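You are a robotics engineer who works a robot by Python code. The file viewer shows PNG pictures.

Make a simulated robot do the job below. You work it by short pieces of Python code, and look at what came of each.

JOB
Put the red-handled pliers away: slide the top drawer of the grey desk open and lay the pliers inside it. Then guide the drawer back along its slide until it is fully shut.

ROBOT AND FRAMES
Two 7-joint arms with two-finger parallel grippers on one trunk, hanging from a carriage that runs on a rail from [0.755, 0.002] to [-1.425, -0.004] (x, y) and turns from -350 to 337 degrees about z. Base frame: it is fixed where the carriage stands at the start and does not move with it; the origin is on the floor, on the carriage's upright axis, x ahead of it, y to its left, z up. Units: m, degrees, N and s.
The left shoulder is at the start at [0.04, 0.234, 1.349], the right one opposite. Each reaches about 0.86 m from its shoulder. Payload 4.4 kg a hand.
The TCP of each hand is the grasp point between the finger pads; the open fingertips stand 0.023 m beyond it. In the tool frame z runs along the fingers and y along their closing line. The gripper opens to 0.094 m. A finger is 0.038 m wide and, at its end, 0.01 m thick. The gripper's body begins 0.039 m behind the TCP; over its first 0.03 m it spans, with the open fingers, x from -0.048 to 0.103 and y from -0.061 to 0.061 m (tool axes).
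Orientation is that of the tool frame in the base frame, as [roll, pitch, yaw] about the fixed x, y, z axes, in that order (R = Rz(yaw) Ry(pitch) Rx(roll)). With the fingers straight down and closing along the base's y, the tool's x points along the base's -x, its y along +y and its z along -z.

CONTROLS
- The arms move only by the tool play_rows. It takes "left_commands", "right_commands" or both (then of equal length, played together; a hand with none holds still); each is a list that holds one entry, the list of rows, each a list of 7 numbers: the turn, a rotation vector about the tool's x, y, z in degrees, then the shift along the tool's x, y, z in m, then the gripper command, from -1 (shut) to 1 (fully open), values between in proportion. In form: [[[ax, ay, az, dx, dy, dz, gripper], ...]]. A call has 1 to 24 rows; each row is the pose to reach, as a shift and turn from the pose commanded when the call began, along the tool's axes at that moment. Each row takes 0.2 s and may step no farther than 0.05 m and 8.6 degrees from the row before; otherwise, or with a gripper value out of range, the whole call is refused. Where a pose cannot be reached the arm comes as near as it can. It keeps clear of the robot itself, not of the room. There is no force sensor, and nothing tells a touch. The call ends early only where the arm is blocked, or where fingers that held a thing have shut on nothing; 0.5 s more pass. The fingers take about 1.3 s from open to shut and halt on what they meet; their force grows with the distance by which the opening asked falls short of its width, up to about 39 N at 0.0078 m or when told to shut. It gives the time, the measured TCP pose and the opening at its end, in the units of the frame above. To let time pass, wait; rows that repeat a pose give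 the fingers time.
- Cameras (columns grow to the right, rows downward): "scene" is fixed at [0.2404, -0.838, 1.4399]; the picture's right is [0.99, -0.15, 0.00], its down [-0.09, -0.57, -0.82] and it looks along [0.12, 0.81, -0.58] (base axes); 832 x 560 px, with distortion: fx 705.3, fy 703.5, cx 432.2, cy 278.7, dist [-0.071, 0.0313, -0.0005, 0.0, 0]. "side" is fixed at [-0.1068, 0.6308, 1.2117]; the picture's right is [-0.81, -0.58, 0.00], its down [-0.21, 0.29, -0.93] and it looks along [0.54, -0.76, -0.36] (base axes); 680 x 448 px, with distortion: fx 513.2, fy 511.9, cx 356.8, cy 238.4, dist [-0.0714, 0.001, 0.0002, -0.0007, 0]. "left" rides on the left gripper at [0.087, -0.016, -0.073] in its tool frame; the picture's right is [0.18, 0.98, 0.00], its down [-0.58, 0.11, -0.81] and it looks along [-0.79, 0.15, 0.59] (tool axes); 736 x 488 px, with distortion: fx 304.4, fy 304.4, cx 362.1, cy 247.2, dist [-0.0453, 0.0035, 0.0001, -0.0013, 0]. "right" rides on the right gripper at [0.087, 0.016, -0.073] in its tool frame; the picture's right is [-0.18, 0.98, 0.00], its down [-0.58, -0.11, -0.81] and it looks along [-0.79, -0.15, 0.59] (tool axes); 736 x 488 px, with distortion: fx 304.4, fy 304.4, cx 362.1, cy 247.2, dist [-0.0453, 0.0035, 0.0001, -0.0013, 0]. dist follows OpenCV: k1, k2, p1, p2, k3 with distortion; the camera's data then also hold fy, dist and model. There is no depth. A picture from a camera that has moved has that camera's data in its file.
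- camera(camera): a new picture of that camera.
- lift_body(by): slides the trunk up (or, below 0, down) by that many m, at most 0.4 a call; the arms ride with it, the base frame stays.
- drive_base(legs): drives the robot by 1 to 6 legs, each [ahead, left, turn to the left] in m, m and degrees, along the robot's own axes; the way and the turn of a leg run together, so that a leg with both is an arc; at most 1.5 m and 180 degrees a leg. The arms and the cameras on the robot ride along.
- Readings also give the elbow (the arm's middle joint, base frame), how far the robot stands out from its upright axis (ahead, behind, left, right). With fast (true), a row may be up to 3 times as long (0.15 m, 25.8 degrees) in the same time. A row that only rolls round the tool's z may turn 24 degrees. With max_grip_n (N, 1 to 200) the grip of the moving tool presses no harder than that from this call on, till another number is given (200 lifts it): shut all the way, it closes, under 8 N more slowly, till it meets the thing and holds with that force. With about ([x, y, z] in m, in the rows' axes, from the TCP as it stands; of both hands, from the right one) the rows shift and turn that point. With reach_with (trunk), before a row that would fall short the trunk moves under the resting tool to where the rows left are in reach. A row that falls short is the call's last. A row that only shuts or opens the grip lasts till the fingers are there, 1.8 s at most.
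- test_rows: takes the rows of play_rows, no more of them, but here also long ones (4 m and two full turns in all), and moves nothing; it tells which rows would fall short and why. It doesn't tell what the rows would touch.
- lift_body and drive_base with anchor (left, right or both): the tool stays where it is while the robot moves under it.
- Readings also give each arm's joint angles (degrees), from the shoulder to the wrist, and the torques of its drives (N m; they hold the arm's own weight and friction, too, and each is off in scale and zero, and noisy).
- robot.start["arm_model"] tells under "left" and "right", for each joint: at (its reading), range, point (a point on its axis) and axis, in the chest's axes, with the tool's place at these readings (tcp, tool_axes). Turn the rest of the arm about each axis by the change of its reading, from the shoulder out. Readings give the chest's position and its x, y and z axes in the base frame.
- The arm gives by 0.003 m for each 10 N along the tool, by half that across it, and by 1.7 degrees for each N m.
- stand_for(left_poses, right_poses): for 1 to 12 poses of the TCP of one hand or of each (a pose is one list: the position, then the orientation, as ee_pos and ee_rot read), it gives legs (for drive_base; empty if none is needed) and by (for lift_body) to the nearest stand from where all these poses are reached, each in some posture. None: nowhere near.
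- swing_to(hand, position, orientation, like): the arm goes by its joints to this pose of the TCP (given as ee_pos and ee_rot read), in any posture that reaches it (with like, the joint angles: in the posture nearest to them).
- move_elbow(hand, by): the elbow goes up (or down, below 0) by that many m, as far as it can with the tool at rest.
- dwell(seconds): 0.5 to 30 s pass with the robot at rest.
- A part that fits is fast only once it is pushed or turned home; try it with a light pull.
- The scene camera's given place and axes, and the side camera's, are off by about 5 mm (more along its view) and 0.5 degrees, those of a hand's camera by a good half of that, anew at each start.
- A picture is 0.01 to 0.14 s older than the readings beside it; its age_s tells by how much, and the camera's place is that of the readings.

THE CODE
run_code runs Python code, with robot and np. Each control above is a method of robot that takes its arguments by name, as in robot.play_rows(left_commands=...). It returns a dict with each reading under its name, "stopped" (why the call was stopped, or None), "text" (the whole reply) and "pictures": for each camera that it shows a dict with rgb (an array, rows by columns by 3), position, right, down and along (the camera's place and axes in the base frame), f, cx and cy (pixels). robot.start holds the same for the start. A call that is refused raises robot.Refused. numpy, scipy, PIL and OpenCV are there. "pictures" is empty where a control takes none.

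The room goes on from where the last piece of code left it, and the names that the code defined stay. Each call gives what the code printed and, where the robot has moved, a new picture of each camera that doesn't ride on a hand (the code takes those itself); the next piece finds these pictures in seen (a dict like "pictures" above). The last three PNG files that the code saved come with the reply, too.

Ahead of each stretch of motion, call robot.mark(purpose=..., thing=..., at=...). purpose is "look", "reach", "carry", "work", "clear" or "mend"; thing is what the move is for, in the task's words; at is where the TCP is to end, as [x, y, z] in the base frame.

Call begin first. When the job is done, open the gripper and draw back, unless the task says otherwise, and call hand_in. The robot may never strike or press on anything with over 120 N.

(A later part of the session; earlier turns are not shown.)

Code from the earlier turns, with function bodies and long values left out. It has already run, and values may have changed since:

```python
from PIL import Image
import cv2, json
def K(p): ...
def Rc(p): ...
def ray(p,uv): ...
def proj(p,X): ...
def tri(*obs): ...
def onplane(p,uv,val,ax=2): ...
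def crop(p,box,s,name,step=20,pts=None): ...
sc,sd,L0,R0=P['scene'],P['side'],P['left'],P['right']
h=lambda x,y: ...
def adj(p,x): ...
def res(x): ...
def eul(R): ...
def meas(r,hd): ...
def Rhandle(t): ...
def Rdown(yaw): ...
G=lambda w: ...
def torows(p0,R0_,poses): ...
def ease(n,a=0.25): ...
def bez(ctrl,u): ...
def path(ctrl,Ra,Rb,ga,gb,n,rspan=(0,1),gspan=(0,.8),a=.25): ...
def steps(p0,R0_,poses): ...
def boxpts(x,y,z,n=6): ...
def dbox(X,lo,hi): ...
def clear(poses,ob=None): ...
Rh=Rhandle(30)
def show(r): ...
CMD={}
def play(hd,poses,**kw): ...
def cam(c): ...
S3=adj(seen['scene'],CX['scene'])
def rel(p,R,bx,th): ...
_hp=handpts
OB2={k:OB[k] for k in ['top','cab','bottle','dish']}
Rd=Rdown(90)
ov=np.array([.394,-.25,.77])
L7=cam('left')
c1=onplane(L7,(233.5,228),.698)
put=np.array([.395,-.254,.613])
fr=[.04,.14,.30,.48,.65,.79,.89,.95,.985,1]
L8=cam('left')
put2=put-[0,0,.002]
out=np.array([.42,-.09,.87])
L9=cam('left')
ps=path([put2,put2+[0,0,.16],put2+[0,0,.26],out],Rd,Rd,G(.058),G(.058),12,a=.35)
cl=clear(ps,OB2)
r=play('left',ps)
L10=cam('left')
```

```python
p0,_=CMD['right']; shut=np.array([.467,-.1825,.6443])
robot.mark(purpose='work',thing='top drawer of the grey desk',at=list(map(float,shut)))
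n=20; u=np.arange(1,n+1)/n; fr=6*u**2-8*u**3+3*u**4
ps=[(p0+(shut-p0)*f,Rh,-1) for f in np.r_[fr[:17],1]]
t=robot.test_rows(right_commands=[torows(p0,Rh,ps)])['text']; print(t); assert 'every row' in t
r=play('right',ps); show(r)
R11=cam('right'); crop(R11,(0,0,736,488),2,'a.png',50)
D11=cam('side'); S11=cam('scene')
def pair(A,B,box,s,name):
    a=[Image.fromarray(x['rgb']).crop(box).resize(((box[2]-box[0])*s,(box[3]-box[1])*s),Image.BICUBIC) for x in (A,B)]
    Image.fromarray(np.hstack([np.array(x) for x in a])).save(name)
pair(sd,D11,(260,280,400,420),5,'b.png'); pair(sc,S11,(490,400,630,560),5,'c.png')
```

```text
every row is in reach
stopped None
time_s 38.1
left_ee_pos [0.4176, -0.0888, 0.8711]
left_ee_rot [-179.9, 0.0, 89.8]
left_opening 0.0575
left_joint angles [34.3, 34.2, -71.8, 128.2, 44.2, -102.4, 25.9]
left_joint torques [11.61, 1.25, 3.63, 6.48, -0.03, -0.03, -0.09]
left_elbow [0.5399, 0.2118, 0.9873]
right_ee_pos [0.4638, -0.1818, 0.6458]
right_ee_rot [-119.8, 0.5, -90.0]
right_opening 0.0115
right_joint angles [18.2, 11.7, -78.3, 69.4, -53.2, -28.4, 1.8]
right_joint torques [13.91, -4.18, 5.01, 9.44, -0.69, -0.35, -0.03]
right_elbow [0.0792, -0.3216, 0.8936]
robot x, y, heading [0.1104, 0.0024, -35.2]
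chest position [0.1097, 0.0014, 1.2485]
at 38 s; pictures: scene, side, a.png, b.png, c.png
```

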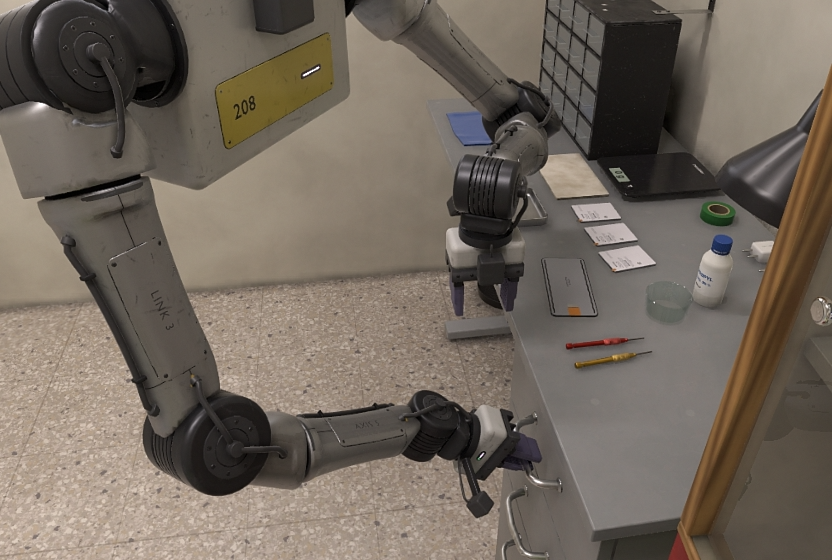

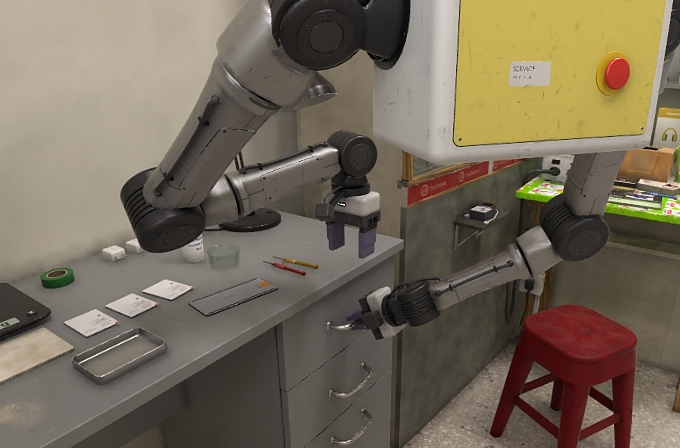

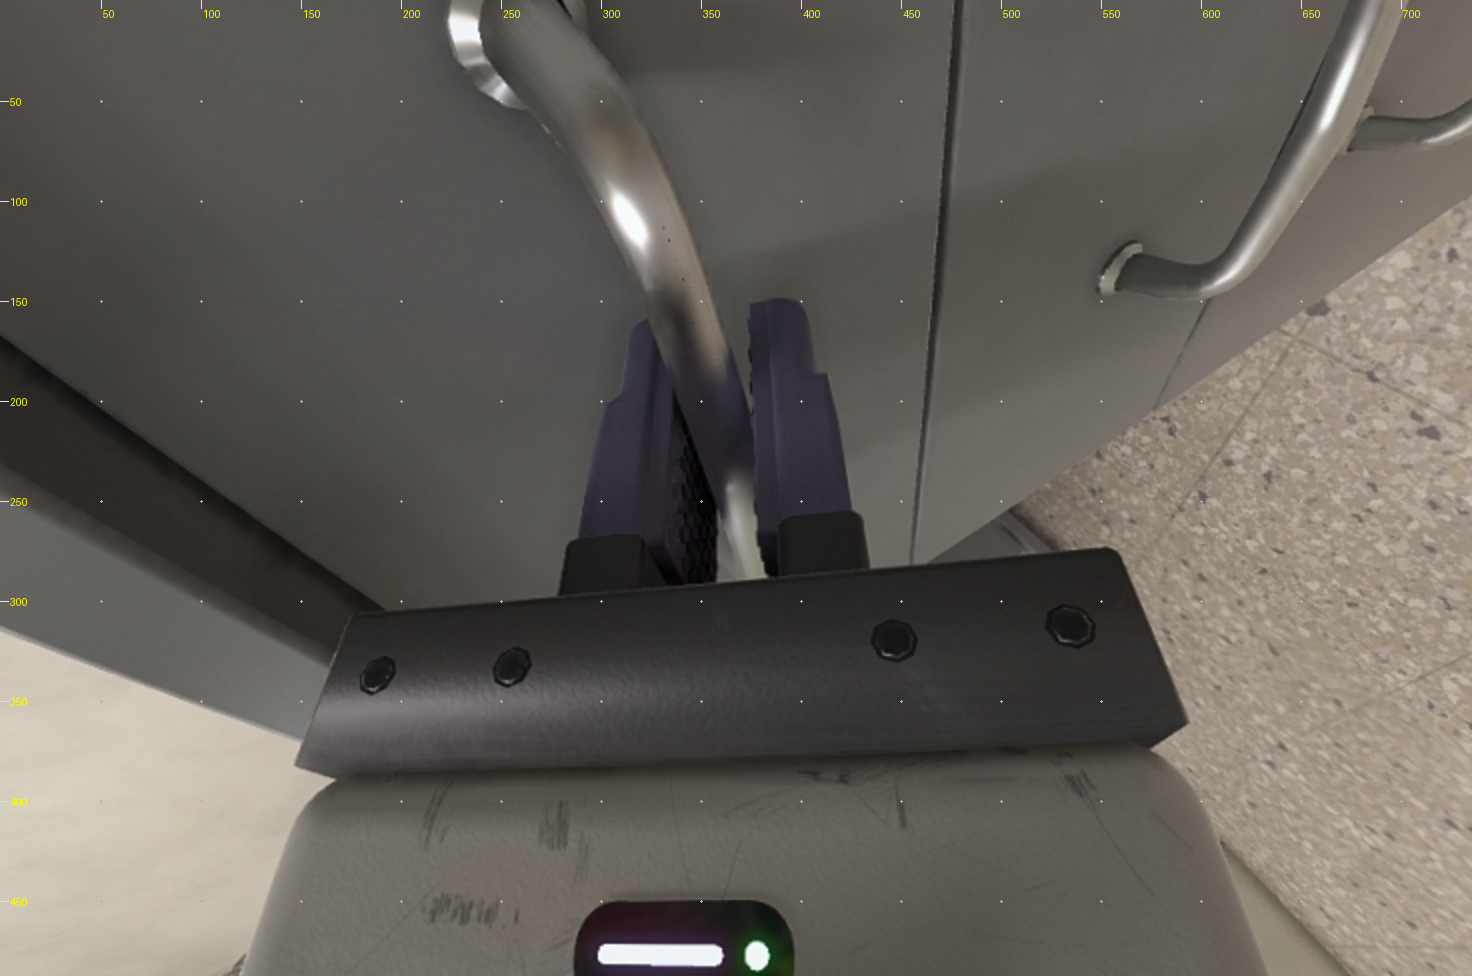

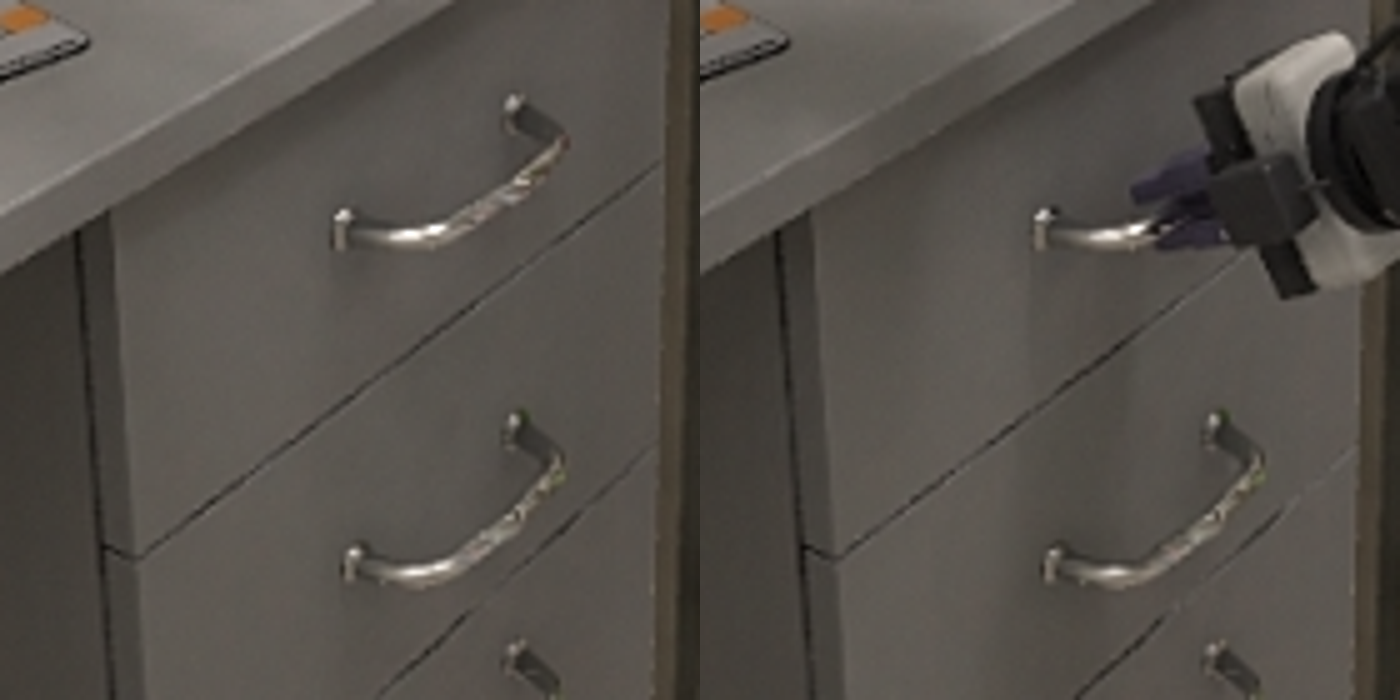

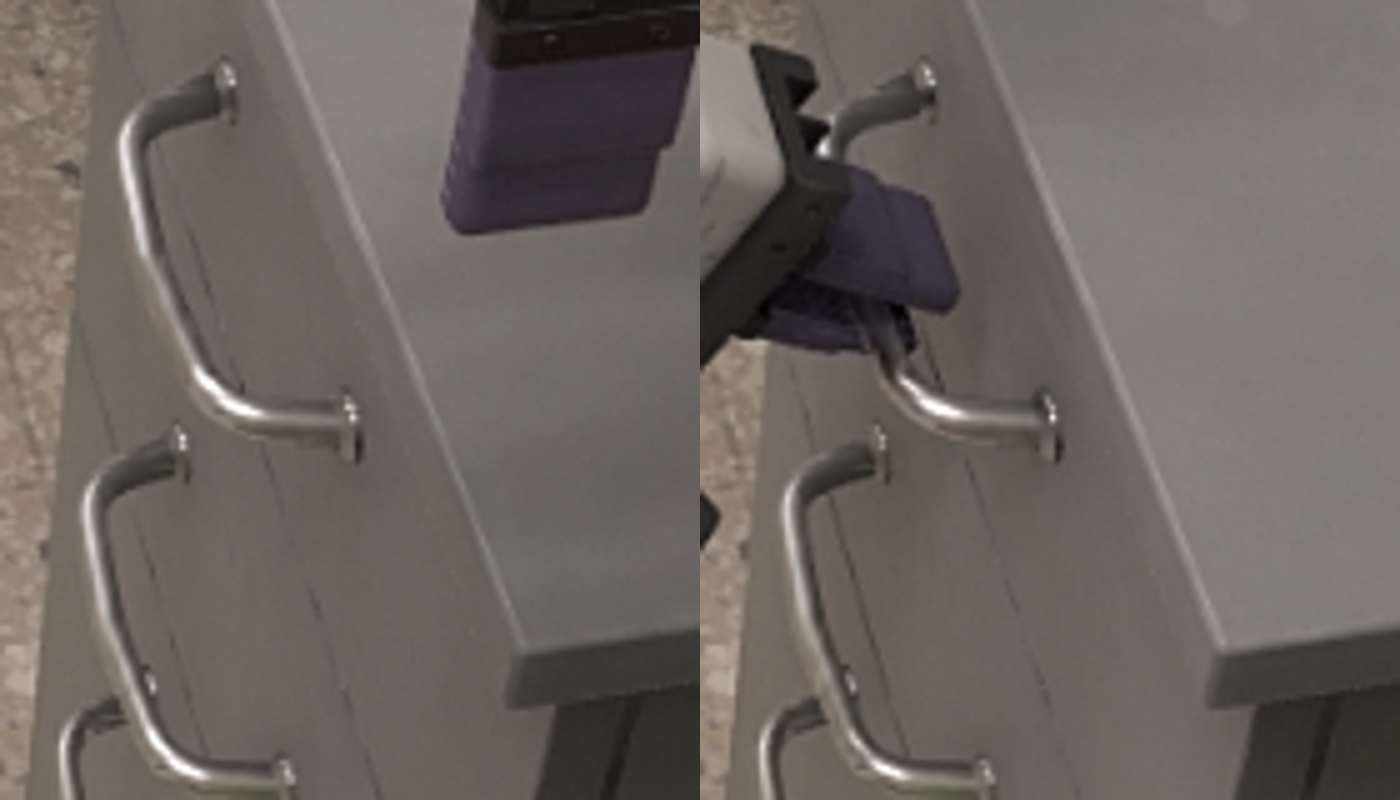

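```python
back=shut-Rh[:,2]*.14
robot.mark(purpose='clear',thing='top drawer of the grey desk',at=list(map(float,back)))
r=play('right',[(shut,Rh,G(.034))]); print(r['right_opening'],r['stopped'])
assert r['right_opening']>.028
pr=path([shut,back],Rh,Rh,G(.034),1,10,gspan=(.2,.9),a=.4)
lp=[(CMD['left'][0],Rd,max(G(.058),g)) for _,_,g in pr]
print(clear(pr))
r=robot.play_rows(right_commands=[torows(shut,Rh,pr)],left_commands=[torows(*CMD['left'],lp)]); show(r)
D12=cam('side'); S12=cam('scene')
pair(sd,D12,(260,280,400,420),5,'a.png'); pair(sc,S12,(490,400,630,560),5,'b.png'); pair(S3,S12,(420,90,832,400),2,'c.png')
g=lambda p:cv2.cvtColor(p['rgb'],cv2.COLOR_RGB2GRAY).astype(np.float32)
up=lambda a:cv2.resize(a,None,fx=8,fy=8,interpolation=cv2.INTER_CUBIC)
m=cv2.matchTemplate(up(g(S12)[465:500,520:572]),up(g(sc)[470:495,525:567]),cv2.TM_CCOEFF_NORMED)
print('handle shift px',np.array(cv2.minMaxLoc(m)[3])/8-5)
```

```text
0.0337 None
{'top': np.float64(0.028), 'front': np.float64(0.009), 'cab': np.float64(0.177), 'bottle': np.float64(0.323), 'dish': np.float64(0.226)}
stopped None
time_s 41.5
left_ee_pos [0.4189, -0.0881, 0.8712]
left_ee_rot [-179.9, 0.1, 89.8]
left_opening 0.0931
left_joint angles [34.3, 34.3, -71.7, 128.3, 44.2, -102.3, 25.9]
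left_joint torques [12.01, 1.13, 3.54, 5.59, 0.01, -0.11, -0.09]
left_elbow [0.5417, 0.2114, 0.9856]
right_ee_pos [0.3454, -0.184, 0.7154]
right_ee_rot [-119.8, 0.6, -90.2]
right_opening 0.0933
right_joint angles [11.5, 29.7, -82.0, 101.0, -47.1, -41.5, -8.5]
right_joint torques [6.4, 1.07, 2.88, 9.66, -0.3, 0.09, -0.09]
right_elbow [-0.0242, -0.3853, 0.913]
robot x, y, heading [0.1105, 0.0024, -35.2]
chest position [0.1102, 0.0009, 1.2482]
handle shift px [0.    0.125]
at 41 s; pictures: scene, side, a.png, b.png, c.png
```

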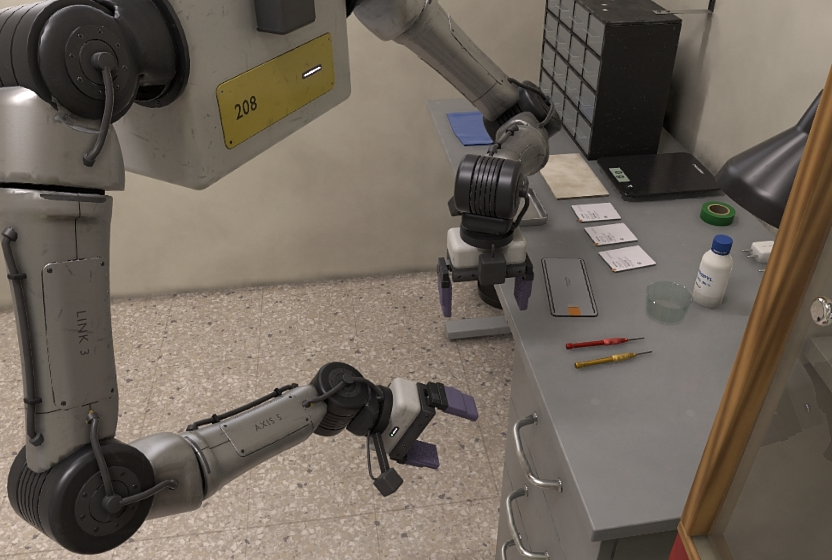

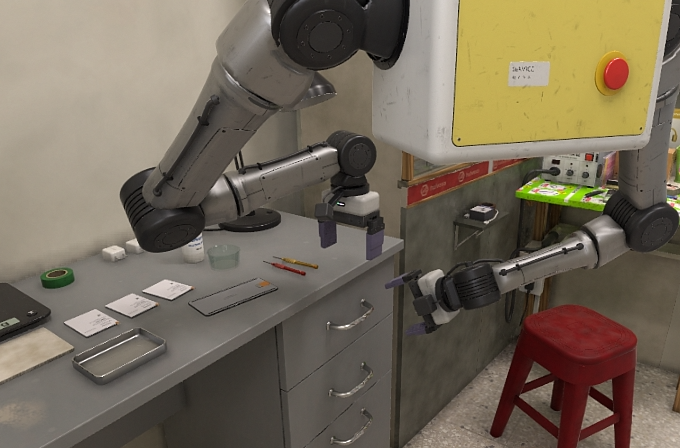

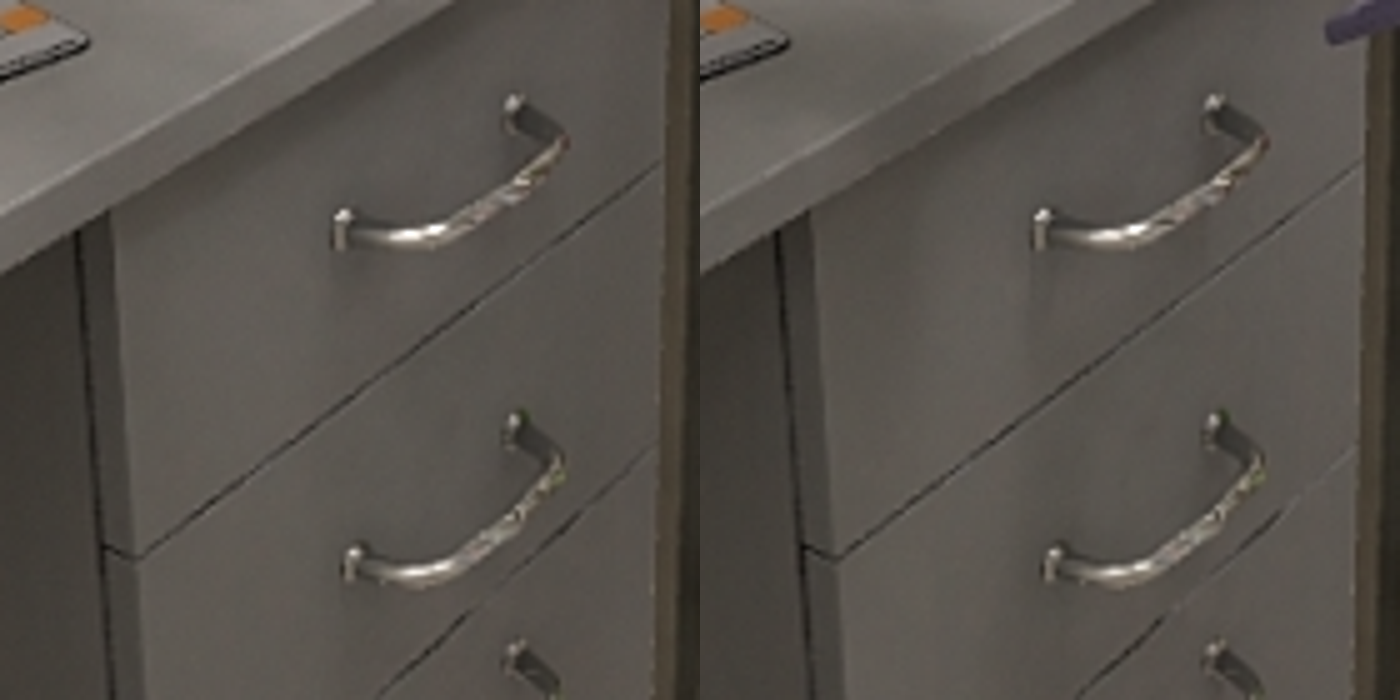

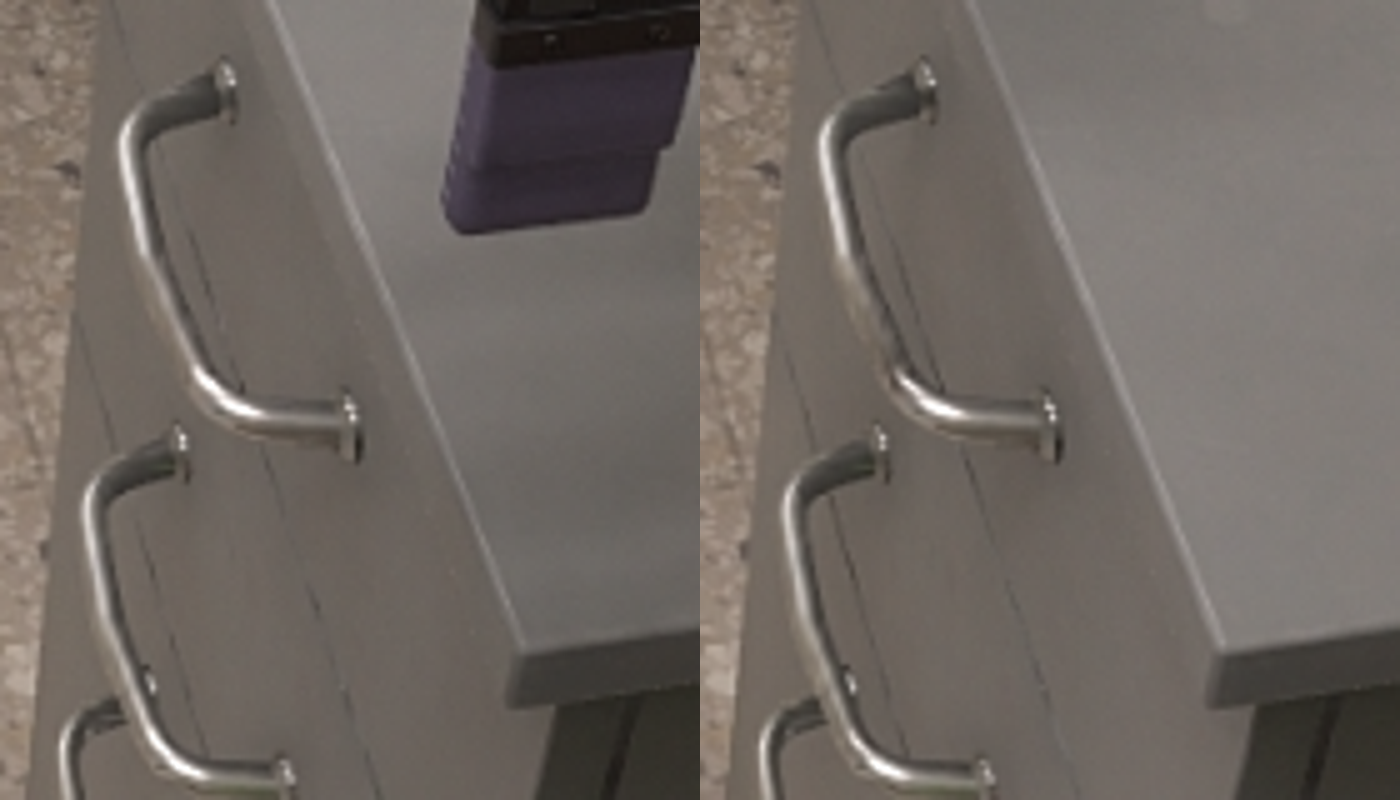

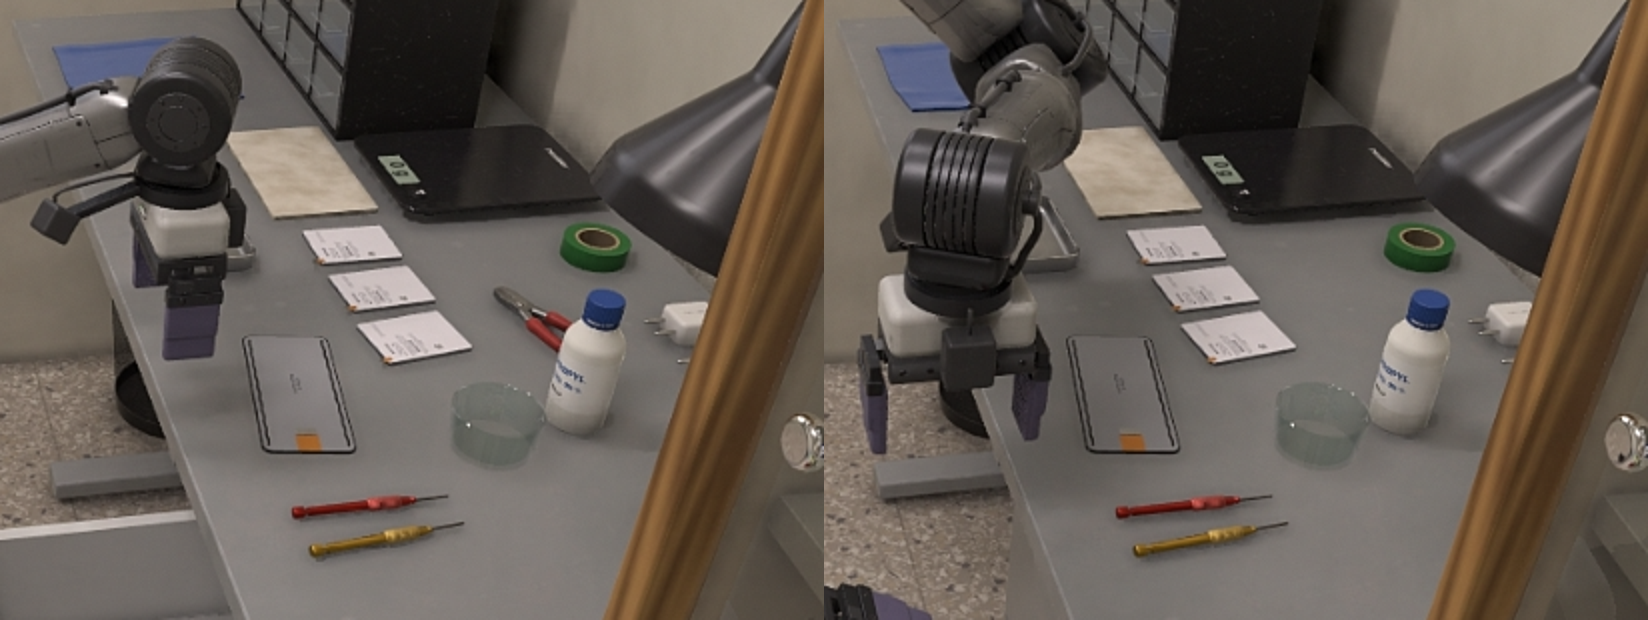

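Request:
hand_in()

```text
Handed in.
```

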